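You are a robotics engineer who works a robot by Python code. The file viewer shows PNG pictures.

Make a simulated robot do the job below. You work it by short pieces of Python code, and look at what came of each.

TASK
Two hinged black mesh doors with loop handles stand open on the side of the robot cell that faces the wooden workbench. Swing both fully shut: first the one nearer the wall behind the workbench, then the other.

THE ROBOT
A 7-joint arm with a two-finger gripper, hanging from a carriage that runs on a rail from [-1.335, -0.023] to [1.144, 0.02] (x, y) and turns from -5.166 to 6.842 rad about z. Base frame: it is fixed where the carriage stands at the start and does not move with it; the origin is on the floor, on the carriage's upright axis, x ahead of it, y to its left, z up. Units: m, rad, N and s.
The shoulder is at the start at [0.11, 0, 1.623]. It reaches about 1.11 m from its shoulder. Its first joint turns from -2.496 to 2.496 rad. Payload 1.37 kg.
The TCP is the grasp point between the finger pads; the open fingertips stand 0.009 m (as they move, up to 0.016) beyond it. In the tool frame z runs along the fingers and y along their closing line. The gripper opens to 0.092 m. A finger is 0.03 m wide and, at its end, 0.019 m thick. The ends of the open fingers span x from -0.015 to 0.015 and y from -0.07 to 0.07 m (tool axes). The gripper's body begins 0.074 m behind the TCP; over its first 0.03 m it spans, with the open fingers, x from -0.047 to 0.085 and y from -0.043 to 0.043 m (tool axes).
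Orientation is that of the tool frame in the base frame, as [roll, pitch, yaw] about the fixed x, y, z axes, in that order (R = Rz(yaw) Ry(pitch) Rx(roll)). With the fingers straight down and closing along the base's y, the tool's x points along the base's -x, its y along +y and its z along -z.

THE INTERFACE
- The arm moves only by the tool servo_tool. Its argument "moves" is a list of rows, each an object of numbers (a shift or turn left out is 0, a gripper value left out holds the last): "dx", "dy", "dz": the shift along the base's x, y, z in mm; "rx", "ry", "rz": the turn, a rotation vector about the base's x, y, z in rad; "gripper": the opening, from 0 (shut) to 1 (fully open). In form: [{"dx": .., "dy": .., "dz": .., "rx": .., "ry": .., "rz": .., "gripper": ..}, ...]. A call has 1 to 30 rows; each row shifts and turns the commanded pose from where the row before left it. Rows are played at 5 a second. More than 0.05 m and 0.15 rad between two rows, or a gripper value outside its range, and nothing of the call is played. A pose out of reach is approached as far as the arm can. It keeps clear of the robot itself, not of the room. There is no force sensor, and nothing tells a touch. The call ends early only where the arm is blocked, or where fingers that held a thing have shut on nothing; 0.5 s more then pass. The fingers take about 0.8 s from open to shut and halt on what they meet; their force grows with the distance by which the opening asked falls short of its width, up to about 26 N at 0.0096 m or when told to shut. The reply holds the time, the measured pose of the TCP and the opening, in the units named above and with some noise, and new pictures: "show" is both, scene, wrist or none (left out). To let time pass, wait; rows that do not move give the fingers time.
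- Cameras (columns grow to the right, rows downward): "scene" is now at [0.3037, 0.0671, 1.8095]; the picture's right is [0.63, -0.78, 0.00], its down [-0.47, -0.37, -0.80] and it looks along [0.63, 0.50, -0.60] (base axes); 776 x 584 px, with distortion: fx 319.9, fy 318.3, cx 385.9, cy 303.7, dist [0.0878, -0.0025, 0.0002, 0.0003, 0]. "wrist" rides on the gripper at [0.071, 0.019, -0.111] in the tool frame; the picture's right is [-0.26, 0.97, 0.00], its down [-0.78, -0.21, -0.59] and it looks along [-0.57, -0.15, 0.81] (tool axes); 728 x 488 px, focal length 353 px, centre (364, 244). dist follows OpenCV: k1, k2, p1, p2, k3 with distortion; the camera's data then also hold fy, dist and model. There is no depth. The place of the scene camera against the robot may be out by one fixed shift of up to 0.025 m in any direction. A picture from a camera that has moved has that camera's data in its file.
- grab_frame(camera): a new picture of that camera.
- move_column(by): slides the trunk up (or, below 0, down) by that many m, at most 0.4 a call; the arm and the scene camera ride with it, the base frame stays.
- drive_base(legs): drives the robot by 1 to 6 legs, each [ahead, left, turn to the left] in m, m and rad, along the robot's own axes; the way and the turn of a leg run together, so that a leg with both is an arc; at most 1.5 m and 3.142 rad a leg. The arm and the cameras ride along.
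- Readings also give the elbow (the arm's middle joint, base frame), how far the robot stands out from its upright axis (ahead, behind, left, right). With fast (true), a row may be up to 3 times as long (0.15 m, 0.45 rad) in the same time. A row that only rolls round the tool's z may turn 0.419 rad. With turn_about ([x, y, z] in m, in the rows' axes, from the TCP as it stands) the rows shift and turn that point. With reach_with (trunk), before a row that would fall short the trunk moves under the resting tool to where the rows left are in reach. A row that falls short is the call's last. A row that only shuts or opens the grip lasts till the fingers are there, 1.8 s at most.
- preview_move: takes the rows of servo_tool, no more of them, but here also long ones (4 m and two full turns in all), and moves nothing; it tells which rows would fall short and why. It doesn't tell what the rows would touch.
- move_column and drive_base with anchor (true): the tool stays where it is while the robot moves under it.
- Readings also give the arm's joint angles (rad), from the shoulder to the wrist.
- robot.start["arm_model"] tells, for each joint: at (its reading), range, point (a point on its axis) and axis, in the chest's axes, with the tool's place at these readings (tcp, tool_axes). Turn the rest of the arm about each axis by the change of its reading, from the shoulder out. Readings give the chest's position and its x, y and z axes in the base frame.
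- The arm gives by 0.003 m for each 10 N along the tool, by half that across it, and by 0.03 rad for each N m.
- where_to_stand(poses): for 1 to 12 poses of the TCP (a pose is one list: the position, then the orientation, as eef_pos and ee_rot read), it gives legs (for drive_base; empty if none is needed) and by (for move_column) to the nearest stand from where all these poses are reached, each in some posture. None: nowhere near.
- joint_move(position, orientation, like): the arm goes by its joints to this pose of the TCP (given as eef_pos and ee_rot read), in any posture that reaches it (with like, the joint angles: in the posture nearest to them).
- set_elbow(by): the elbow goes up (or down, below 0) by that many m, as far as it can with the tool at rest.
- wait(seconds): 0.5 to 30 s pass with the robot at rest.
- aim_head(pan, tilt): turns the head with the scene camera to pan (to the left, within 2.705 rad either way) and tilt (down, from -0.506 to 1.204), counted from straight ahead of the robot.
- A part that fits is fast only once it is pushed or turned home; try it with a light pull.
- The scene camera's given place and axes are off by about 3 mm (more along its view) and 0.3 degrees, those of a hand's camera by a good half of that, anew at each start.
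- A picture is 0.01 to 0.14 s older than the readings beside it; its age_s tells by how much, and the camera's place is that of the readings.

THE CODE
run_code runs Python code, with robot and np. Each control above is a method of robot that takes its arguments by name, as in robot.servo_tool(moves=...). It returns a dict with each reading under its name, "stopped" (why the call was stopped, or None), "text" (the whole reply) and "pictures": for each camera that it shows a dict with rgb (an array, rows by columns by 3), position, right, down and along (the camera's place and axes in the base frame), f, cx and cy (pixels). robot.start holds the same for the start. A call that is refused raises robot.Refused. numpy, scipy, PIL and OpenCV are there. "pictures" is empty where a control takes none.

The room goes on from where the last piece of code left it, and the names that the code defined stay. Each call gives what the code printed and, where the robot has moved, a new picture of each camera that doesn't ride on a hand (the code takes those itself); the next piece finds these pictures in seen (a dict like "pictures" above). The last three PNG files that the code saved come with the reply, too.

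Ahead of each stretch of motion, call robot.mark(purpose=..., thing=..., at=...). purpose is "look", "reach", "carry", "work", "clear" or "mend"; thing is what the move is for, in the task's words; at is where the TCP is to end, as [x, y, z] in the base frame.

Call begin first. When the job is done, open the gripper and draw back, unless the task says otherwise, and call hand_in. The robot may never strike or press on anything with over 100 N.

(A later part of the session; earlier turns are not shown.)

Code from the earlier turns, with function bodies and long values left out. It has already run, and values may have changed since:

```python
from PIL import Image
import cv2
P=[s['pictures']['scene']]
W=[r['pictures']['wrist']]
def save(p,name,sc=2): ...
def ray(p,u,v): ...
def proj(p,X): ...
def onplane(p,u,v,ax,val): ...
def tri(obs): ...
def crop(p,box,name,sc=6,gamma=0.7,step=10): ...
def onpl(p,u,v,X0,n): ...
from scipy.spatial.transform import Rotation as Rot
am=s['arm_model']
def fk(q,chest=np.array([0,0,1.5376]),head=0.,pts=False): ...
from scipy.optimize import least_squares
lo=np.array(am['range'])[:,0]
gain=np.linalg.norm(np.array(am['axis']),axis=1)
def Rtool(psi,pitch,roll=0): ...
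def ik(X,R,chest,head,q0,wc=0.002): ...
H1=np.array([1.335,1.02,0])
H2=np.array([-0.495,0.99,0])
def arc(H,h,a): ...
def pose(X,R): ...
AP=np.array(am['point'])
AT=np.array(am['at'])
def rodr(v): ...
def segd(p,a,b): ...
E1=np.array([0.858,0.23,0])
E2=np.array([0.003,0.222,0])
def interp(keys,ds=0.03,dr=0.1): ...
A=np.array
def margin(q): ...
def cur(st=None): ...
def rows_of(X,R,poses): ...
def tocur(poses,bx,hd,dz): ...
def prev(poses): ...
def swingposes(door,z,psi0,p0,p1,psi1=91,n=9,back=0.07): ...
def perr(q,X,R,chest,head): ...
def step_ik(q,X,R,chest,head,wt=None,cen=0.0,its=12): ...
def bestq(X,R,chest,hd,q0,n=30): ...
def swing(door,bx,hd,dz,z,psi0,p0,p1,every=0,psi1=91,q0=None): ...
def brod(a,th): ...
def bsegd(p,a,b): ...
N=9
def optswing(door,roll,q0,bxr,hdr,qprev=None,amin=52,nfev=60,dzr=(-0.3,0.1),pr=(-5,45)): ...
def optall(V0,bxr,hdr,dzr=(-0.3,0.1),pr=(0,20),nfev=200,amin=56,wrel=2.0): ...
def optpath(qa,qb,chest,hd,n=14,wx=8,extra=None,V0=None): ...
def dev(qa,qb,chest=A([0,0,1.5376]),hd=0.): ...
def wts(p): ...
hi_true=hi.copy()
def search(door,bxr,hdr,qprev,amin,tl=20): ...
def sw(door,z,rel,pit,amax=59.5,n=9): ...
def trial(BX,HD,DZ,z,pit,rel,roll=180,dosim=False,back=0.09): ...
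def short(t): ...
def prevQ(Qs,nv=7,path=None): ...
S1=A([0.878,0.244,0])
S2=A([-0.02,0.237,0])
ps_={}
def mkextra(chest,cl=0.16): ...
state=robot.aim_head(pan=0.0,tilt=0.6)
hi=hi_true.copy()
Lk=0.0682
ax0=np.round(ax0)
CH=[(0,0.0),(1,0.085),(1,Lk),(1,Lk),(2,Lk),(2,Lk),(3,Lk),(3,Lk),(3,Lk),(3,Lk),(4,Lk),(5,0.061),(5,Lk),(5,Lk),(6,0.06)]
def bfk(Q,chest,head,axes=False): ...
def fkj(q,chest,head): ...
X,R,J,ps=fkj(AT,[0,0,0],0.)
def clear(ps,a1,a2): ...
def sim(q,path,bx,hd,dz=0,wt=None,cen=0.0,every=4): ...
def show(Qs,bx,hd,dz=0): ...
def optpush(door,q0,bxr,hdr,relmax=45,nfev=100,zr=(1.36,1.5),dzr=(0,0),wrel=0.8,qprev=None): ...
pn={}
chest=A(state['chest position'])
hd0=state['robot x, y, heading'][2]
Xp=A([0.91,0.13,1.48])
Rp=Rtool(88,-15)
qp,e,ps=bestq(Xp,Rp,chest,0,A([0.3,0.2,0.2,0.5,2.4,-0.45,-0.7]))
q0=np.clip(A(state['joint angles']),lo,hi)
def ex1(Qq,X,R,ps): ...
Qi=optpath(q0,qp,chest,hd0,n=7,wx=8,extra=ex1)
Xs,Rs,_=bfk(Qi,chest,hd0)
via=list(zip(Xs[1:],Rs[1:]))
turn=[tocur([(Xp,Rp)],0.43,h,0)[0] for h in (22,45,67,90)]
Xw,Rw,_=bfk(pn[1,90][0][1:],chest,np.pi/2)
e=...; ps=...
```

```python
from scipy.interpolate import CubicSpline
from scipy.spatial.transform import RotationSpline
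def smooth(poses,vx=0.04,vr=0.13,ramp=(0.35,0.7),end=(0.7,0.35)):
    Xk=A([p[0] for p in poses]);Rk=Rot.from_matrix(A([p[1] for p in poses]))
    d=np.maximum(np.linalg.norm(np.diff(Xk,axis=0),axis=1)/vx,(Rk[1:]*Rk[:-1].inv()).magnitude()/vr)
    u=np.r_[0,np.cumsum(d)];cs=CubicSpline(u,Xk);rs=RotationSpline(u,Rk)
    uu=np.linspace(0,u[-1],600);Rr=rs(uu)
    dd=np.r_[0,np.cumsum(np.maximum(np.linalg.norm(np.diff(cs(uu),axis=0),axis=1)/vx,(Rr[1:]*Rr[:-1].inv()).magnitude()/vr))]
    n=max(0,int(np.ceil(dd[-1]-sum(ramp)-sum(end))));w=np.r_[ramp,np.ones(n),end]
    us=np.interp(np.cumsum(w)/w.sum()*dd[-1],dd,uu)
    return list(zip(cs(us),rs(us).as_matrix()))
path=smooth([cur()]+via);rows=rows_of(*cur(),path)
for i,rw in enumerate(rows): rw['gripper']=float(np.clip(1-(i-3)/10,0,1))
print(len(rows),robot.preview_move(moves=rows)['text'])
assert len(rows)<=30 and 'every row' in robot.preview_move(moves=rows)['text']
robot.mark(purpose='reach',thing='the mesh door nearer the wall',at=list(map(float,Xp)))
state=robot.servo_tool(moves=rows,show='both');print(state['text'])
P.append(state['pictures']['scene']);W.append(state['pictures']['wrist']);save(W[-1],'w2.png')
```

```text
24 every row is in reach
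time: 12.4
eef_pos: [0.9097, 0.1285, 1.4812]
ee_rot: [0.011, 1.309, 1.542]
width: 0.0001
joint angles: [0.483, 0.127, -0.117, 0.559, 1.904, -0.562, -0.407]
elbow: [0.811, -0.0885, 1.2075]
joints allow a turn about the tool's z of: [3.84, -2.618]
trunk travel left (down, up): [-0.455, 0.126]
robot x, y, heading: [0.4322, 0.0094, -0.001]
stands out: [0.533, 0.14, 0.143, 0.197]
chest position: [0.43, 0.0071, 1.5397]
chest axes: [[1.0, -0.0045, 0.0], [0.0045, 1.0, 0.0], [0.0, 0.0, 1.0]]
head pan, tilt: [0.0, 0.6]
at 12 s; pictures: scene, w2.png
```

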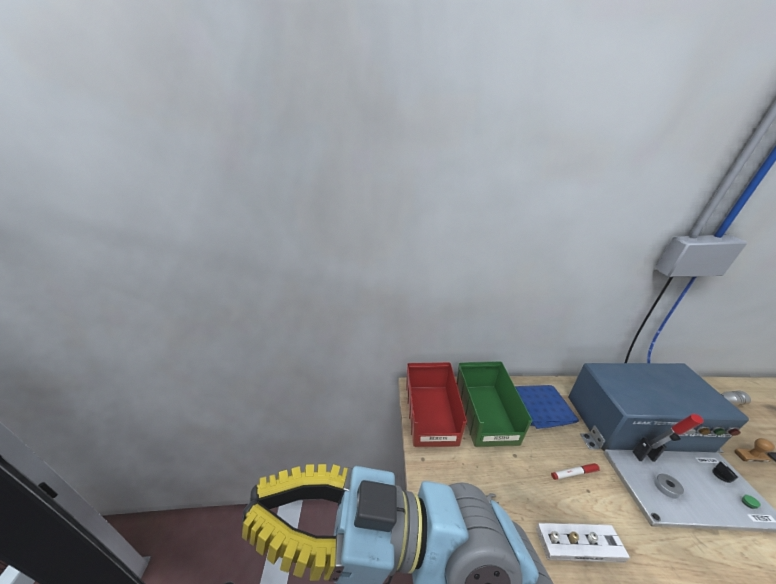

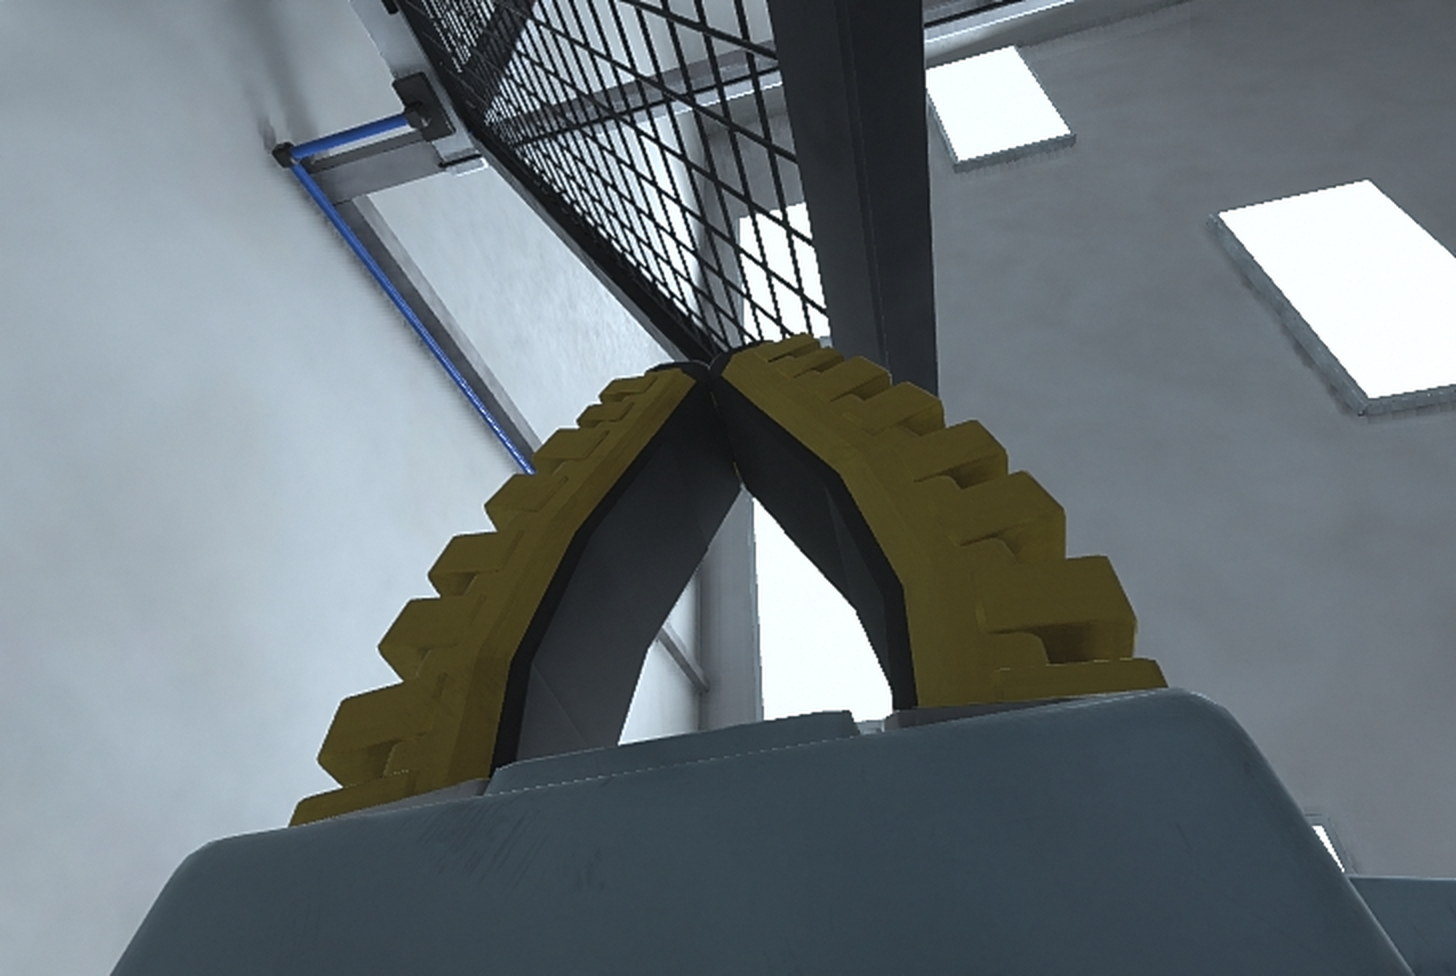

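```python
def vline(obs):
    Am=[];b=[]
    for p,u,v in obs:
        o,w=ray(p,u,v);n=A([-w[1],w[0]]);n/=np.linalg.norm(n);Am.append(n);b.append(n@o[:2])
    x=np.linalg.lstsq(A(Am),A(b),rcond=None)[0];return x,A(Am)@x-A(b)
print('outer corner',vline([(W[2],419.5,1),(W[2],441,178),(P[0],551,109.5),(P[0],450.5,491),(W[0],634,57)]))
print('inner corner',vline([(W[2],461,1),(W[2],468.5,190),(P[0],538.5,111.5),(P[0],446.5,493),(W[0],639,46)]))
for uv in [(384,1),(413.5,165)]: print('stile inner edge',onpl(W[2],*uv,[0.868,0.226,0],A([0.866,-0.5,0])))
print('post1 top',tri([(P[0],356.5,60),(W[2],227,88)]))
X,R=cur();print('tip in scene',proj(P[4],[X+0.016*R[:,2]-0.015*R[:,0],X+0.016*R[:,2]+0.015*R[:,0],X]))
print('tip in wrist',proj(W[2],[X+0.016*R[:,2]+0.015*R[:,0],X+0.015*R[:,0],X]))
crop(P[4],(220,450,360,584),'c0.png',7);crop(W[2],(170,0,290,110),'c1.png',8)
robot.mark(purpose='reach',thing='the mesh door nearer the wall',at=list(map(float,Xp)))
state=robot.drive_base(legs=[[0,0,1.575]],anchor=True);print(state['text'])
P.append(state['pictures']['scene']);save(P[-1],'s5.png')
```

```text
outer corner (array([0.8705, 0.2272]), array([ 0.0015,  0.0016,  0.0021,  0.0001, -0.0042]))
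inner corner (array([0.8506, 0.2354]), array([ 0.0015,  0.0019,  0.0006,  0.002 , -0.0045]))
stile inner edge [0.8876 0.2599 1.452 ]
stile inner edge [0.889  0.2623 1.5678]
post1 top (array([1.3815, 1.0649, 1.7973]), [array([-0.1,  0.2]), array([-0. ,  0.2])])
tip in scene [[236.2717 496.7173]
 [235.2037 512.5663]
 [253.611  507.0365]]
tip in wrist [[356.8277 174.7774]
 [356.2354 194.4829]
 [367.2631 228.6826]]
time: 25.3
eef_pos: [0.9082, 0.131, 1.4803]
ee_rot: [-0.001, 1.307, 1.543]
width: 0.0001
joint angles: [2.023, 0.244, 0.115, 0.387, 2.274, -0.569, -0.773]
elbow: [0.7421, -0.0959, 1.2504]
trunk travel left (down, up): [-0.455, 0.126]
robot x, y, heading: [0.4279, 0.007, 1.573]
stands out: [0.321, 0.207, 0.103, 0.541]
chest position: [0.4296, 0.0071, 1.5392]
chest axes: [[-0.0048, 1.0, -0.0001], [-1.0, -0.0048, 0.0], [0.0, 0.0001, 1.0]]
head pan, tilt: [0.0, 0.6]
at 25 s; pictures: scene, c0.png, c1.png, s5.png
```

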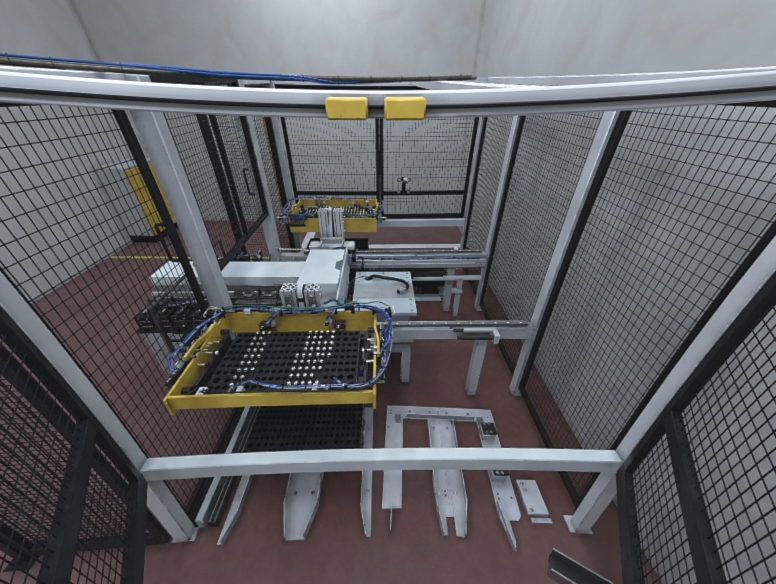

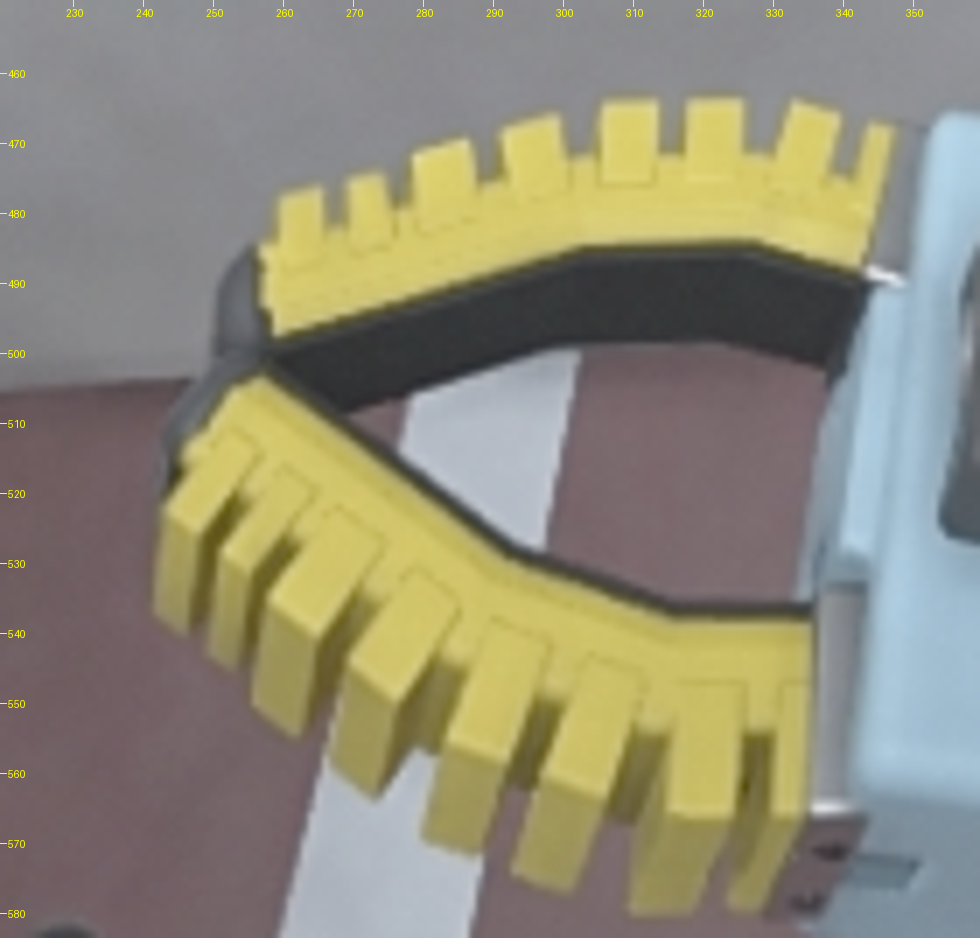

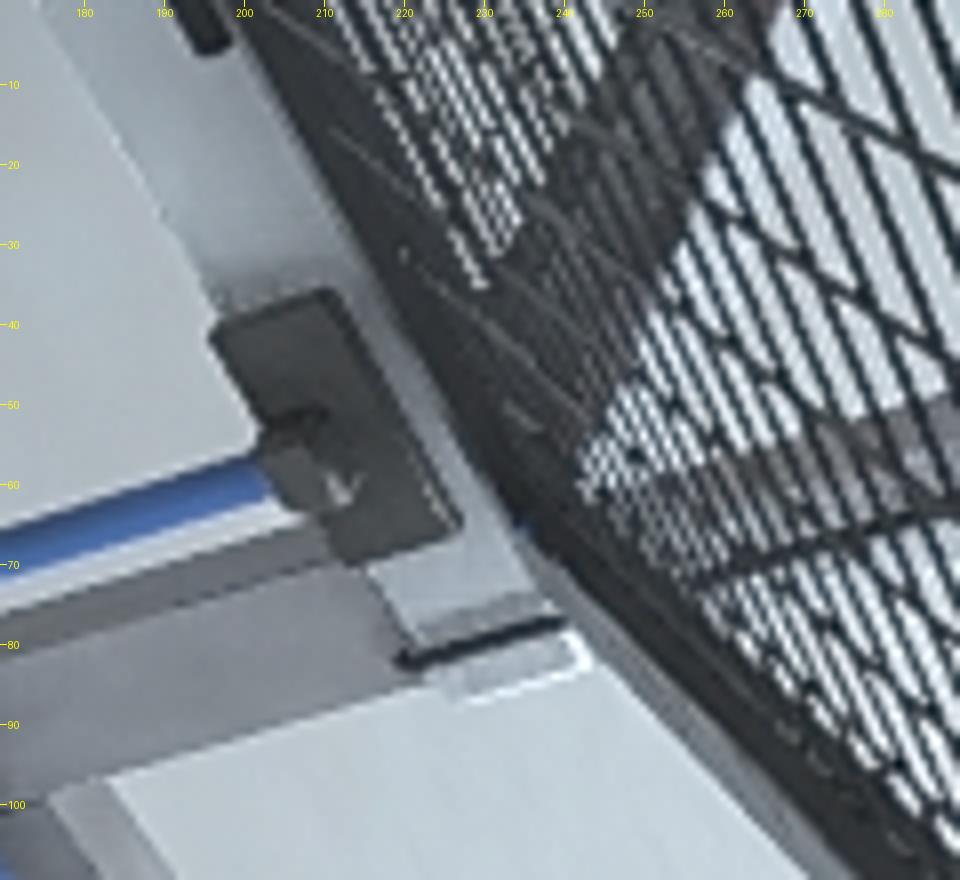

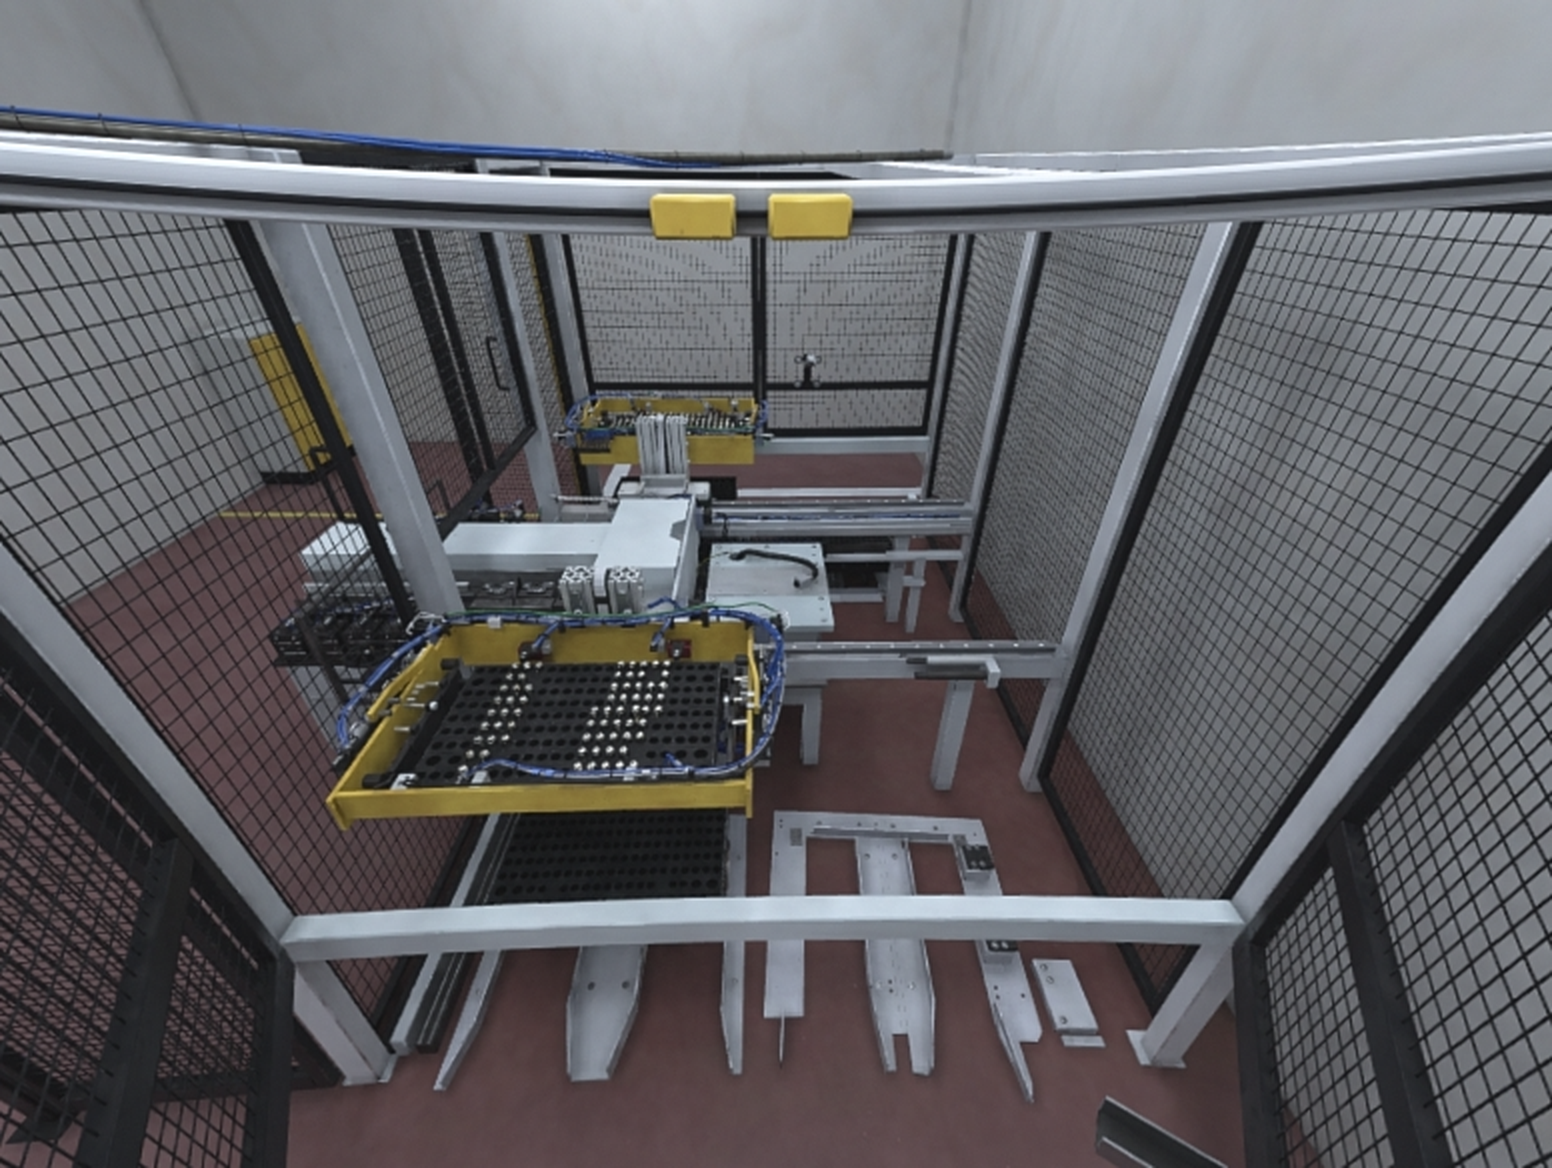

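```python
crop(P[5],(315,80,440,130),'c0.png',10);crop(P[2],(505,100,625,145),'c1.png',10)
im=Image.new('RGB',(1440,720))
crop(P[5],(110,430,190,510),'t.png',9);im.paste(Image.open('t.png'),(0,0))
crop(P[5],(580,425,660,505),'t.png',9);im.paste(Image.open('t.png'),(720,0));import os;os.remove('t.png');im.save('c2.png')
```

```text
at 25 s; pictures: c0.png, c1.png, c2.png
```

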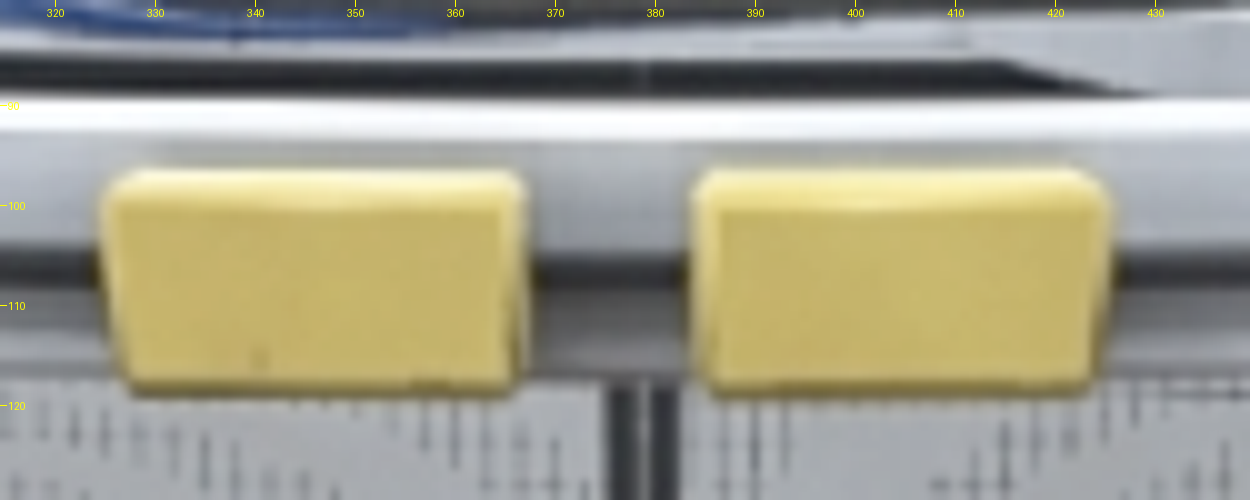

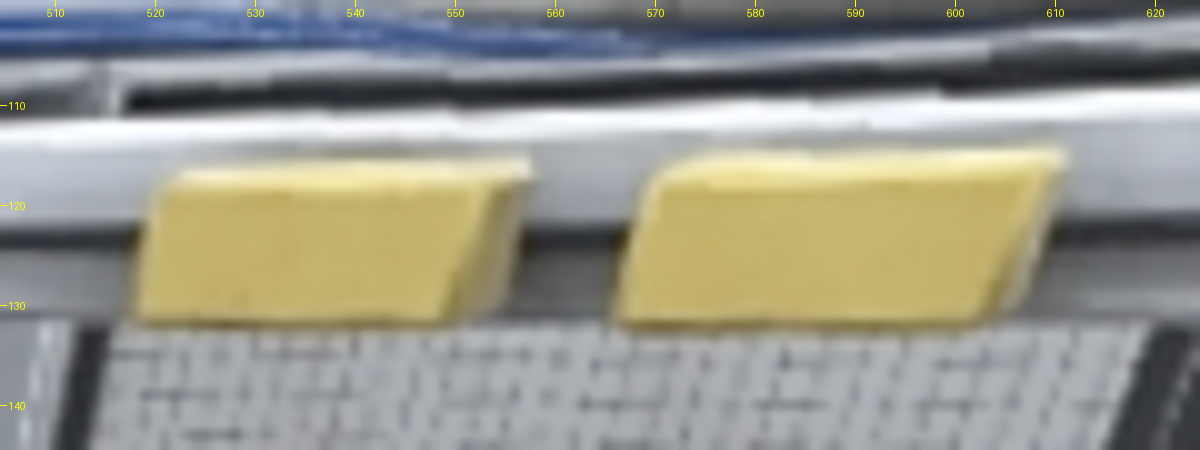

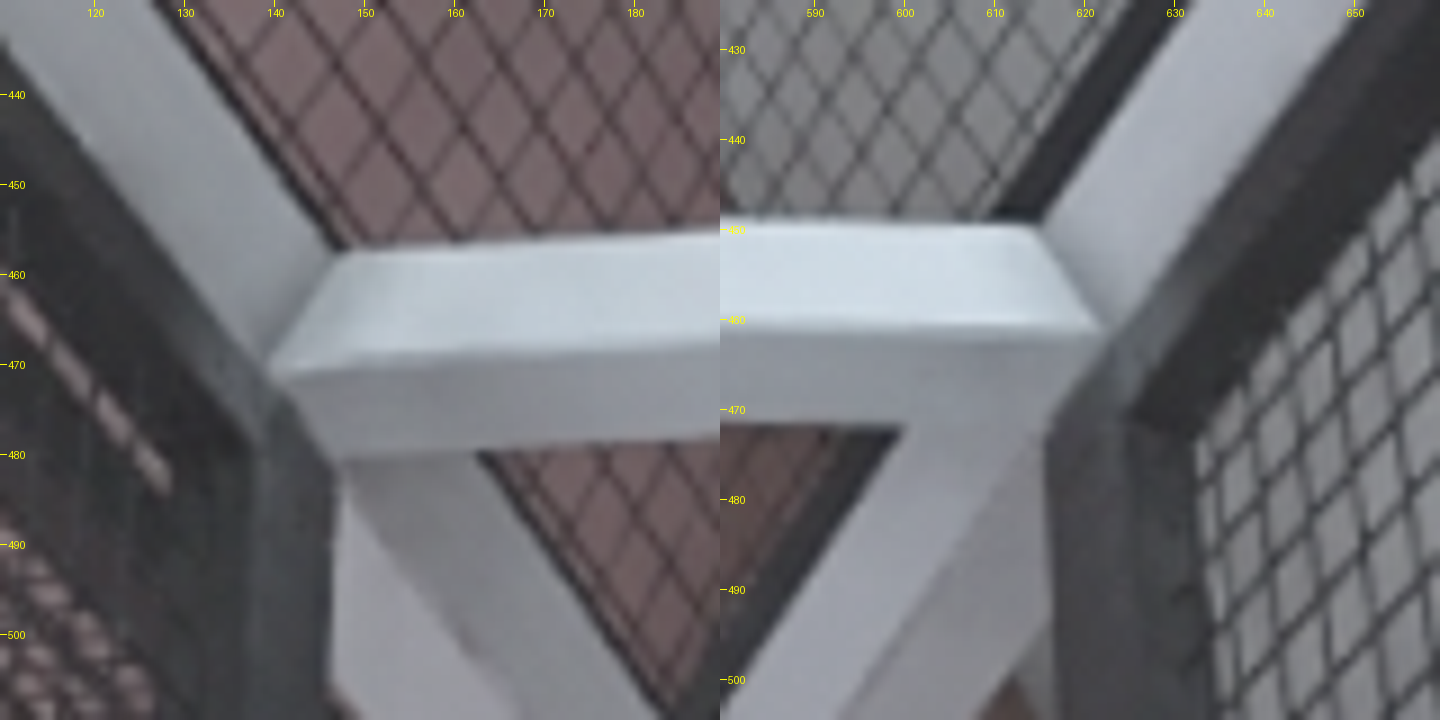

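```python
print('low rail R front',tri([(P[5],622,461.5),(P[0],361.3,325.7)]),'back',tri([(P[5],614.5,449.5),(P[0],357,322.7)]))
print('low rail L front',tri([(P[5],139.3,471),(P[2],328.2,362),(P[1],395,395.5)]),'back',tri([(P[5],147,457.5),(P[2],333.6,356.5),(P[1],397.5,390)]))
print('door1 bottom hinge end',tri([(P[5],615.5,472),(P[0],363,339)]))
print('door2 bottom hinge end',tri([(P[5],147,482),(P[2],328,372)]))
for a,b in [((326.5,119.3),(517.7,132.3)),((366.5,119.3),(550,132.3)),((384.3,119.5),(565.7,132.6)),((424.3,119.5),(603,132.6))]:
    print('yellow',tri([(P[5],*a),(P[2],*b)]))
print('yellow',tri([(P[5],424.3,119.5),(P[2],603,132.6),(P[0],31,75.5)]))
print('post1 top inner',tri([(P[0],346.5,60.5),(W[2],243.5,83)]))
W.append(robot.grab_frame(camera='wrist')['pictures']['wrist'])
crop(P[0],(0,35,80,95),'c0.png',10);crop(W[-1],(300,0,500,260),'c1.png',4)
```

```text
low rail R front (array([1.3049, 1.0505, 0.6125]), [array([0.1, 0. ]), array([-0.,  0.])]) back (array([1.3348, 1.1178, 0.578 ]), [array([1.1, 0.2]), array([-0.5,  0.3])])
low rail L front (array([-0.4568,  0.9994,  0.6266]), [array([0.3, 0.6]), array([ 0.3, -0.6]), array([-0.4,  0.3])]) back (array([-0.4813,  1.062 ,  0.6026]), [array([-0.2,  0.7]), array([0.1, 0.3]), array([ 0.2, -0.8])])
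door1 bottom hinge end (array([1.408 , 1.1373, 0.3872]), [array([-1.5, -0.2]), array([ 0.6, -0.4])])
door2 bottom hinge end (array([-0.4961,  1.0242,  0.5063]), [array([-1.1,  0.4]), array([0.5, 0.1])])
yellow (array([0.3234, 0.9829, 1.7581]), [array([-0. , -0.5]), array([-0.2,  0.4])])
yellow (array([0.392 , 0.9848, 1.7585]), [array([ 0. , -0.5]), array([-0.2,  0.4])])
yellow (array([0.4226, 0.9874, 1.758 ]), [array([ 0. , -0.5]), array([-0.2,  0.4])])
yellow (array([0.4911, 0.9802, 1.7584]), [array([ 0. , -0.5]), array([-0.2,  0.4])])
yellow (array([0.4904, 0.9923, 1.7581]), [array([-1., -1.]), array([0.2, 0.1]), array([1.8, 1.1])])
post1 top inner (array([1.3259, 1.0606, 1.7957]), [array([-0.2,  0.3]), array([-0.1,  0.4])])
at 25 s; pictures: c0.png, c1.png
```

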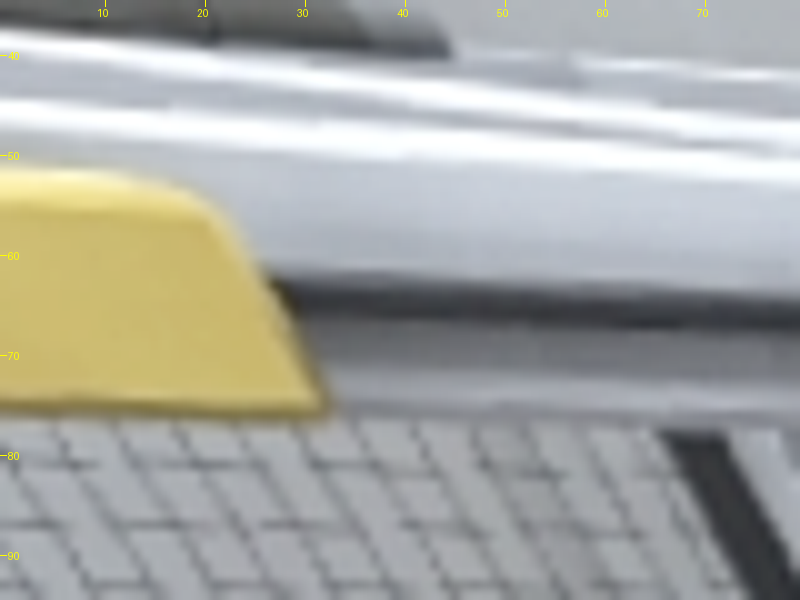

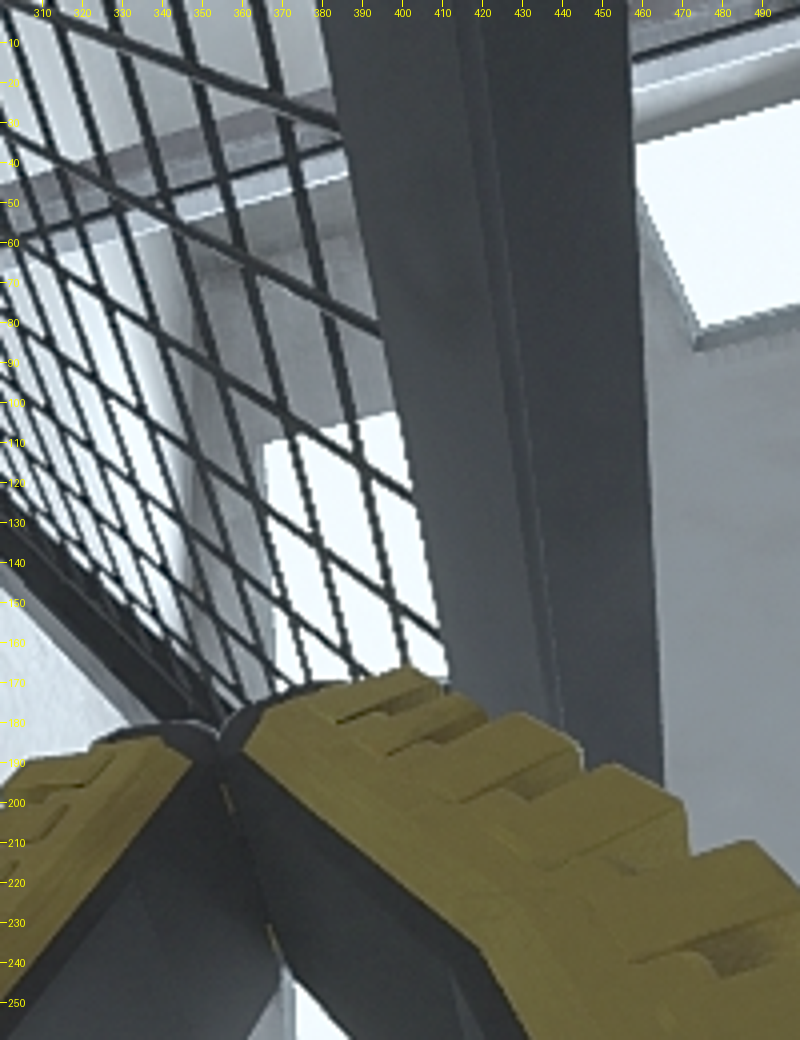

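```python
H1=A([1.320,1.015,0]);H2=A([-0.492,0.981,0])
D={1:dict(H=H1,C=A([0.869,0.227,0]),dir=240.75,sg=-1),2:dict(H=H2,C=A([-0.0131,0.2229,0]),dir=-58.3,sg=1)}
AK=np.linspace(0,60,8)
PSI={1:CubicSpline(AK,[105,116,129,135,133,124,112,97]),2:CubicSpline(AK,[77,66,53,47,49,58,70,85])}
PIT=CubicSpline(AK,[-15,-11,-8,-6,-4,-3,-2.5,-2])
def pushpose(door,a,gap=0.,z=1.49,s=0.022):
    d=D[door];sg=d['sg'];th=np.radians(d['dir']+sg*a)
    u=A([np.cos(th),np.sin(th),0]);n=-sg*A([-u[1],u[0],0])
    R=Rtool(float(PSI[door](a)),float(PIT(a)))
    X=arc(d['H'],d['C'],sg*a)-s*u+(0.026+gap)*n+0.014*R[:,2];X[2]=z
    return X,R
print(pushpose(1,0)[0],pushpose(1,57)[0],pushpose(1,59.7)[0])
app=smooth([cur(),(A([0.917,0.195,1.486]),Rtool(97,-15)),pushpose(1,0,0.008)],vx=0.03,ramp=(0.5,),end=(0.6,0.3))
t=prev(app+[pushpose(1,a) for a in np.linspace(0,61,16)]);print(t);assert 'every row' in t
robot.mark(purpose='reach',thing='the mesh door nearer the wall',at=list(map(float,app[-1][0])))
state=robot.servo_tool(moves=rows_of(*cur(),app),show='wrist');print(state['text'])
W.append(state['pictures']['wrist']);save(W[-1],'w.png')
```

```text
[0.8989 0.2466 1.49  ] [0.4341 0.9532 1.49  ] [0.4327 0.9951 1.49  ]
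every row is in reach
time: 27.0
eef_pos: [0.9066, 0.2442, 1.491]
ee_rot: [-0.004, 1.311, 1.823]
width: 0.0001
joint angles: [1.845, 0.271, 0.03, 0.356, 2.173, -0.6, -0.77]
elbow: [0.8049, -0.0013, 1.2637]
joints allow a turn about the tool's z of: [4.014, -2.269]
trunk travel left (down, up): [-0.455, 0.126]
robot x, y, heading: [0.4279, 0.007, 1.573]
stands out: [0.321, 0.14, 0.1, 0.596]
chest position: [0.4296, 0.0071, 1.5392]
chest axes: [[-0.0047, 1.0, 0.0], [-1.0, -0.0047, 0.0], [0.0, 0.0, 1.0]]
head pan, tilt: [0.0, 0.6]
at 27 s; pictures: scene, w.png
```

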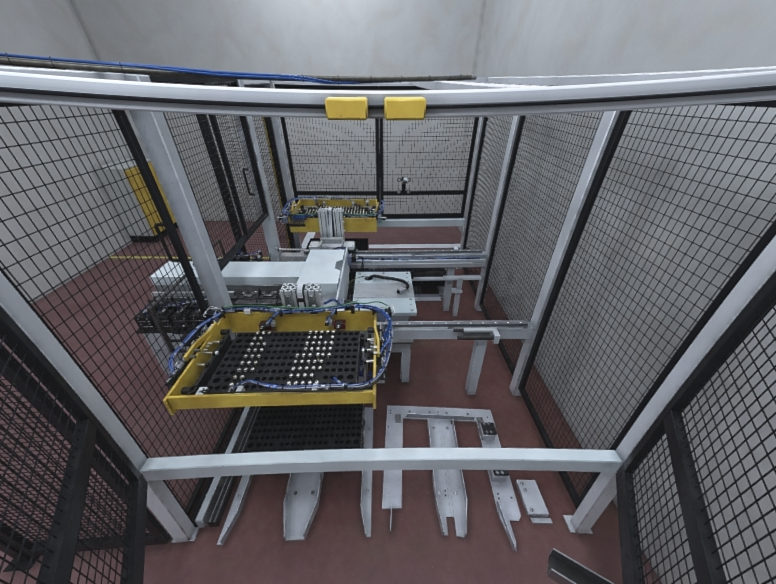

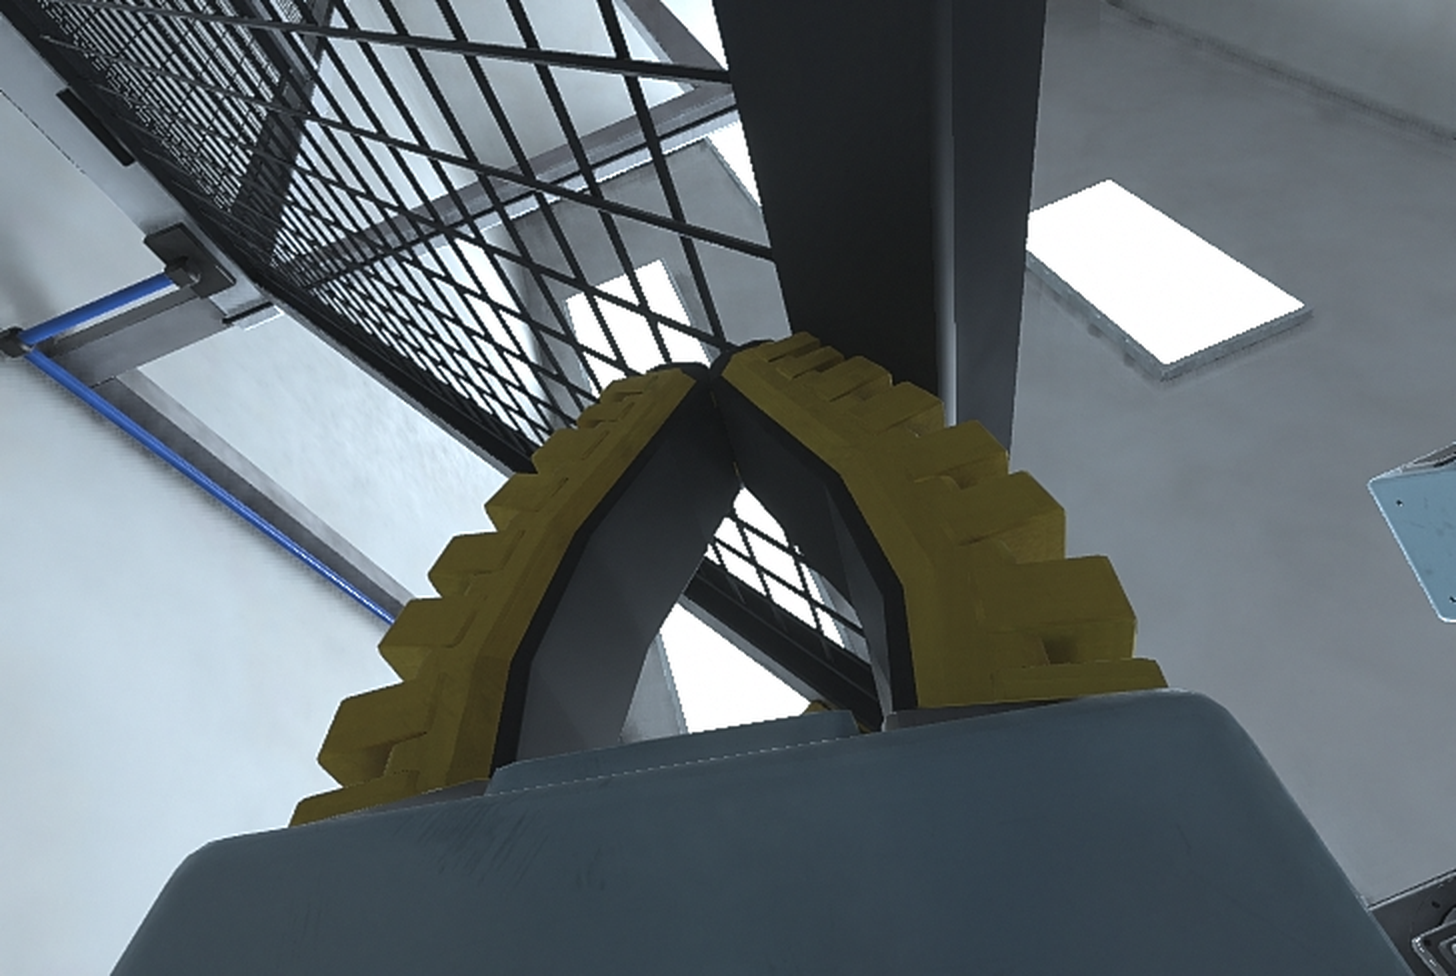

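```python
oc,er=vline([(W[2],419.5,1),(W[2],441,178),(W[4],472,2),(W[4],475,200),(P[0],551,109.5)]);print('outer corner',oc,er)
assert np.linalg.norm(oc-D[1]['C'][:2])<0.008
w=np.r_[0.2,0.25,0.35,0.5,0.65,0.8,0.9,np.ones(15),0.9,0.8,0.7,0.6,0.45,0.35,0.25,0.15]
angs=-0.5+57.5*np.cumsum(w)/w.sum()
path=[pushpose(1,a) for a in angs];rows=rows_of(*cur(),path)
print(len(rows),max(np.linalg.norm([r['dx'],r['dy'],r['dz']]) for r in rows))
t=robot.preview_move(moves=rows)['text'];print(t);assert 'every row' in t
robot.mark(purpose='work',thing='the mesh door nearer the wall',at=list(map(float,pushpose(1,59.7)[0])))
state=robot.servo_tool(moves=rows,show='both');print(state['text']);print(path[-1][0])
P.append(state['pictures']['scene']);W.append(state['pictures']['wrist']);save(W[-1],'w.png');save(P[-1],'s.png')
```

```text
outer corner [0.8717 0.2248] [ 0.0005  0.0007 -0.0007 -0.0006 -0.0005]
30 39.35973954383062
every row is in reach
time: 33.6
eef_pos: [0.4333, 0.9522, 1.4883]
ee_rot: [0.164, 1.534, 1.959]
width: 0.0001
joint angles: [-0.264, 0.318, 0.37, 0.325, 0.866, -0.241, -0.225]
elbow: [0.5016, 0.5265, 1.3426]
joints allow a turn about the tool's z of: [3.491, -2.793]
trunk travel left (down, up): [-0.455, 0.126]
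robot x, y, heading: [0.4279, 0.007, 1.573]
stands out: [0.963, 0.14, 0.105, 0.144]
chest position: [0.4295, 0.0081, 1.5373]
chest axes: [[-0.0047, 1.0, 0.0], [-1.0, -0.0047, 0.0], [0.0, 0.0, 1.0]]
head pan, tilt: [0.0, 0.6]
[0.4341 0.9532 1.49  ]
at 34 s; pictures: scene, w.png, s.png
```

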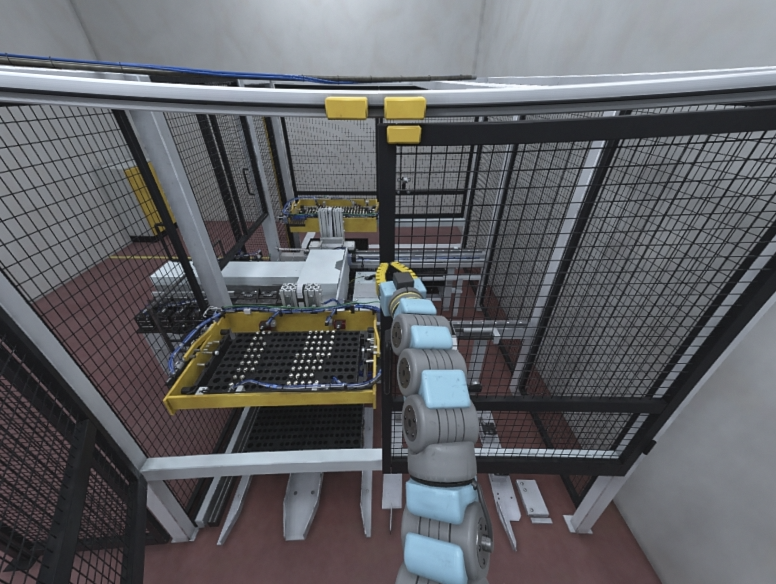

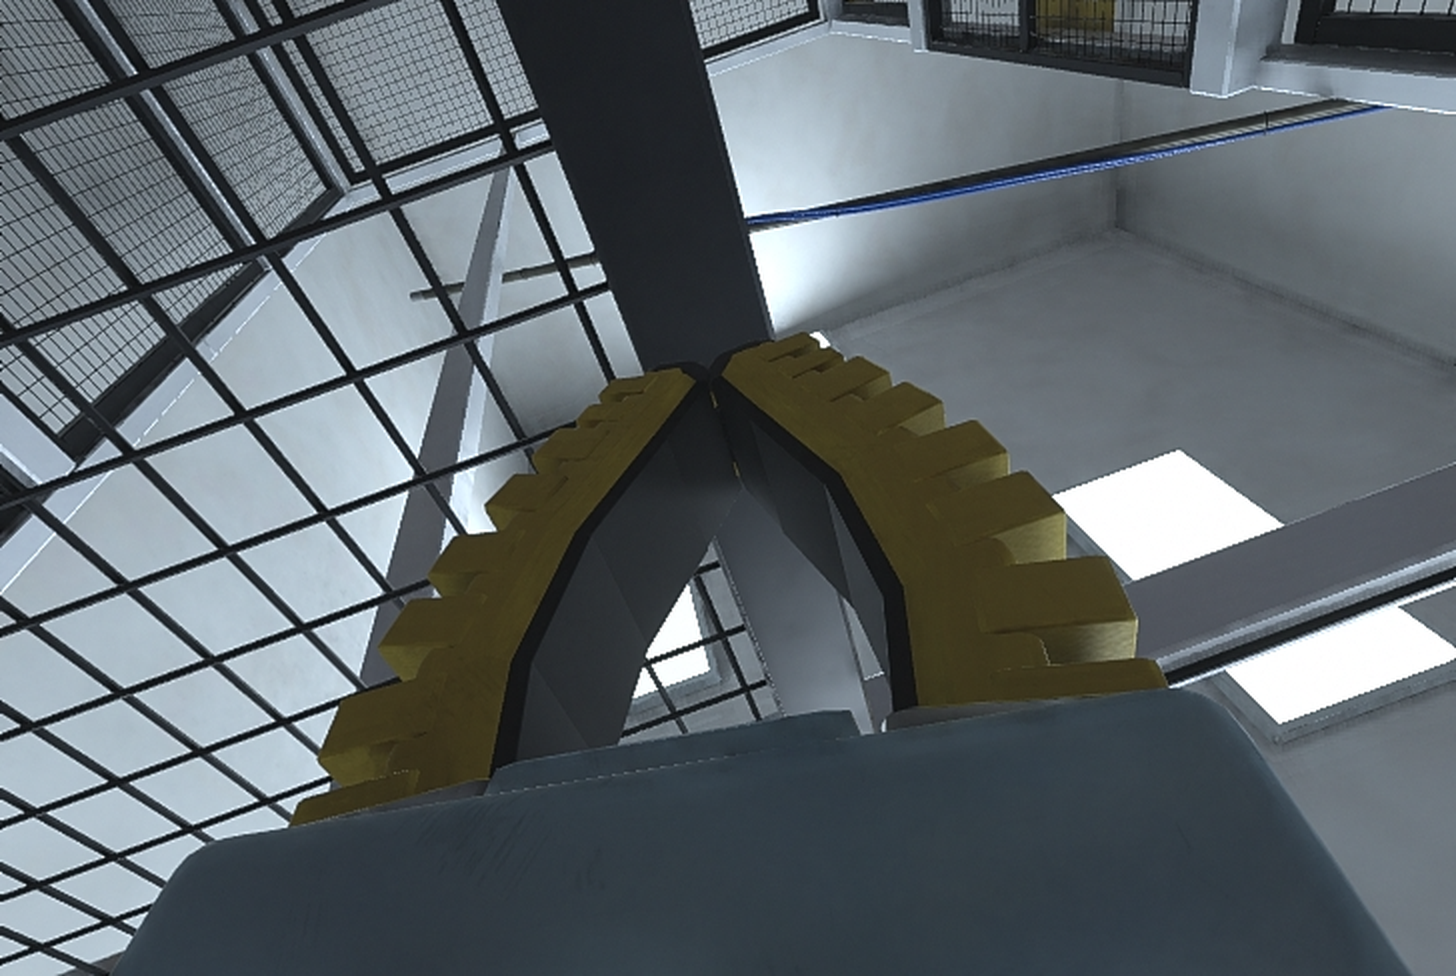

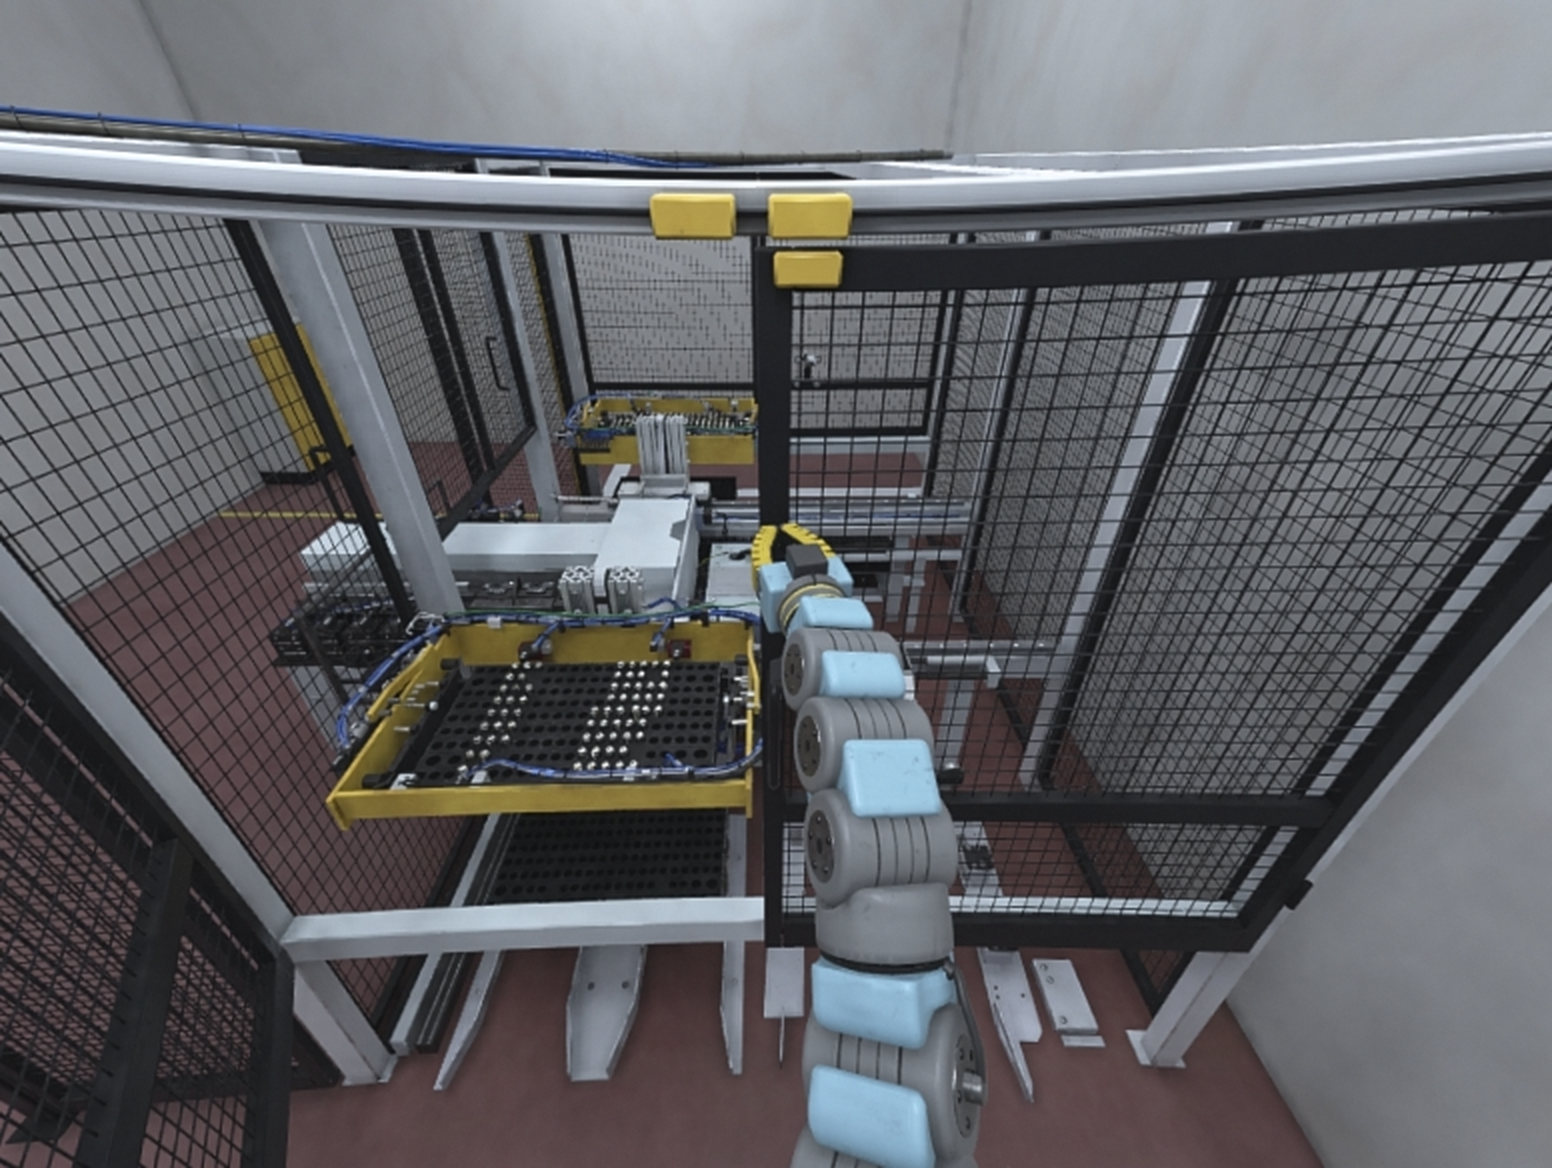

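```python
W.append(robot.grab_frame(camera='wrist')['pictures']['wrist']);P.append(robot.grab_frame(camera='scene')['pictures']['scene'])
print(np.abs(W[-1]['rgb'].astype(int)-W[-2]['rgb']).mean())
def rectify(p,X0,u,srange,zrange,res=0.0005):
    ss=np.arange(*srange,res);zz=np.arange(zrange[1],zrange[0],-res)
    G=A(X0)[None,None]+ss[None,:,None]*A(u)+zz[:,None,None]*A([0,0,1.])
    uv=proj(p,G.reshape(-1,3)).reshape(len(zz),len(ss),2).astype(np.float32)
    return cv2.remap(p['rgb'],uv[...,0],uv[...,1],cv2.INTER_LINEAR)
u0=A([0.489,0.872,0]);uc=A([1,0.018,0])
ims=[rectify(W[4],[0.8717,0.2248,0],u0,(-0.03,0.2),(1.4,1.65)),rectify(W[-1],[0.412,1.006,0],uc,(-0.03,0.2),(1.4,1.65)),rectify(W[-1],[0.412,0.965,0],uc,(-0.03,0.2),(1.4,1.65))]
Image.fromarray(np.hstack(ims)).save('c0.png')
crop(P[-1],(315,80,460,165),'c1.png',9);crop(P[-1],(350,425,660,500),'c2.png',5)
```

```text
1.8602935657238935
at 34 s; pictures: c0.png, c1.png, c2.png
```

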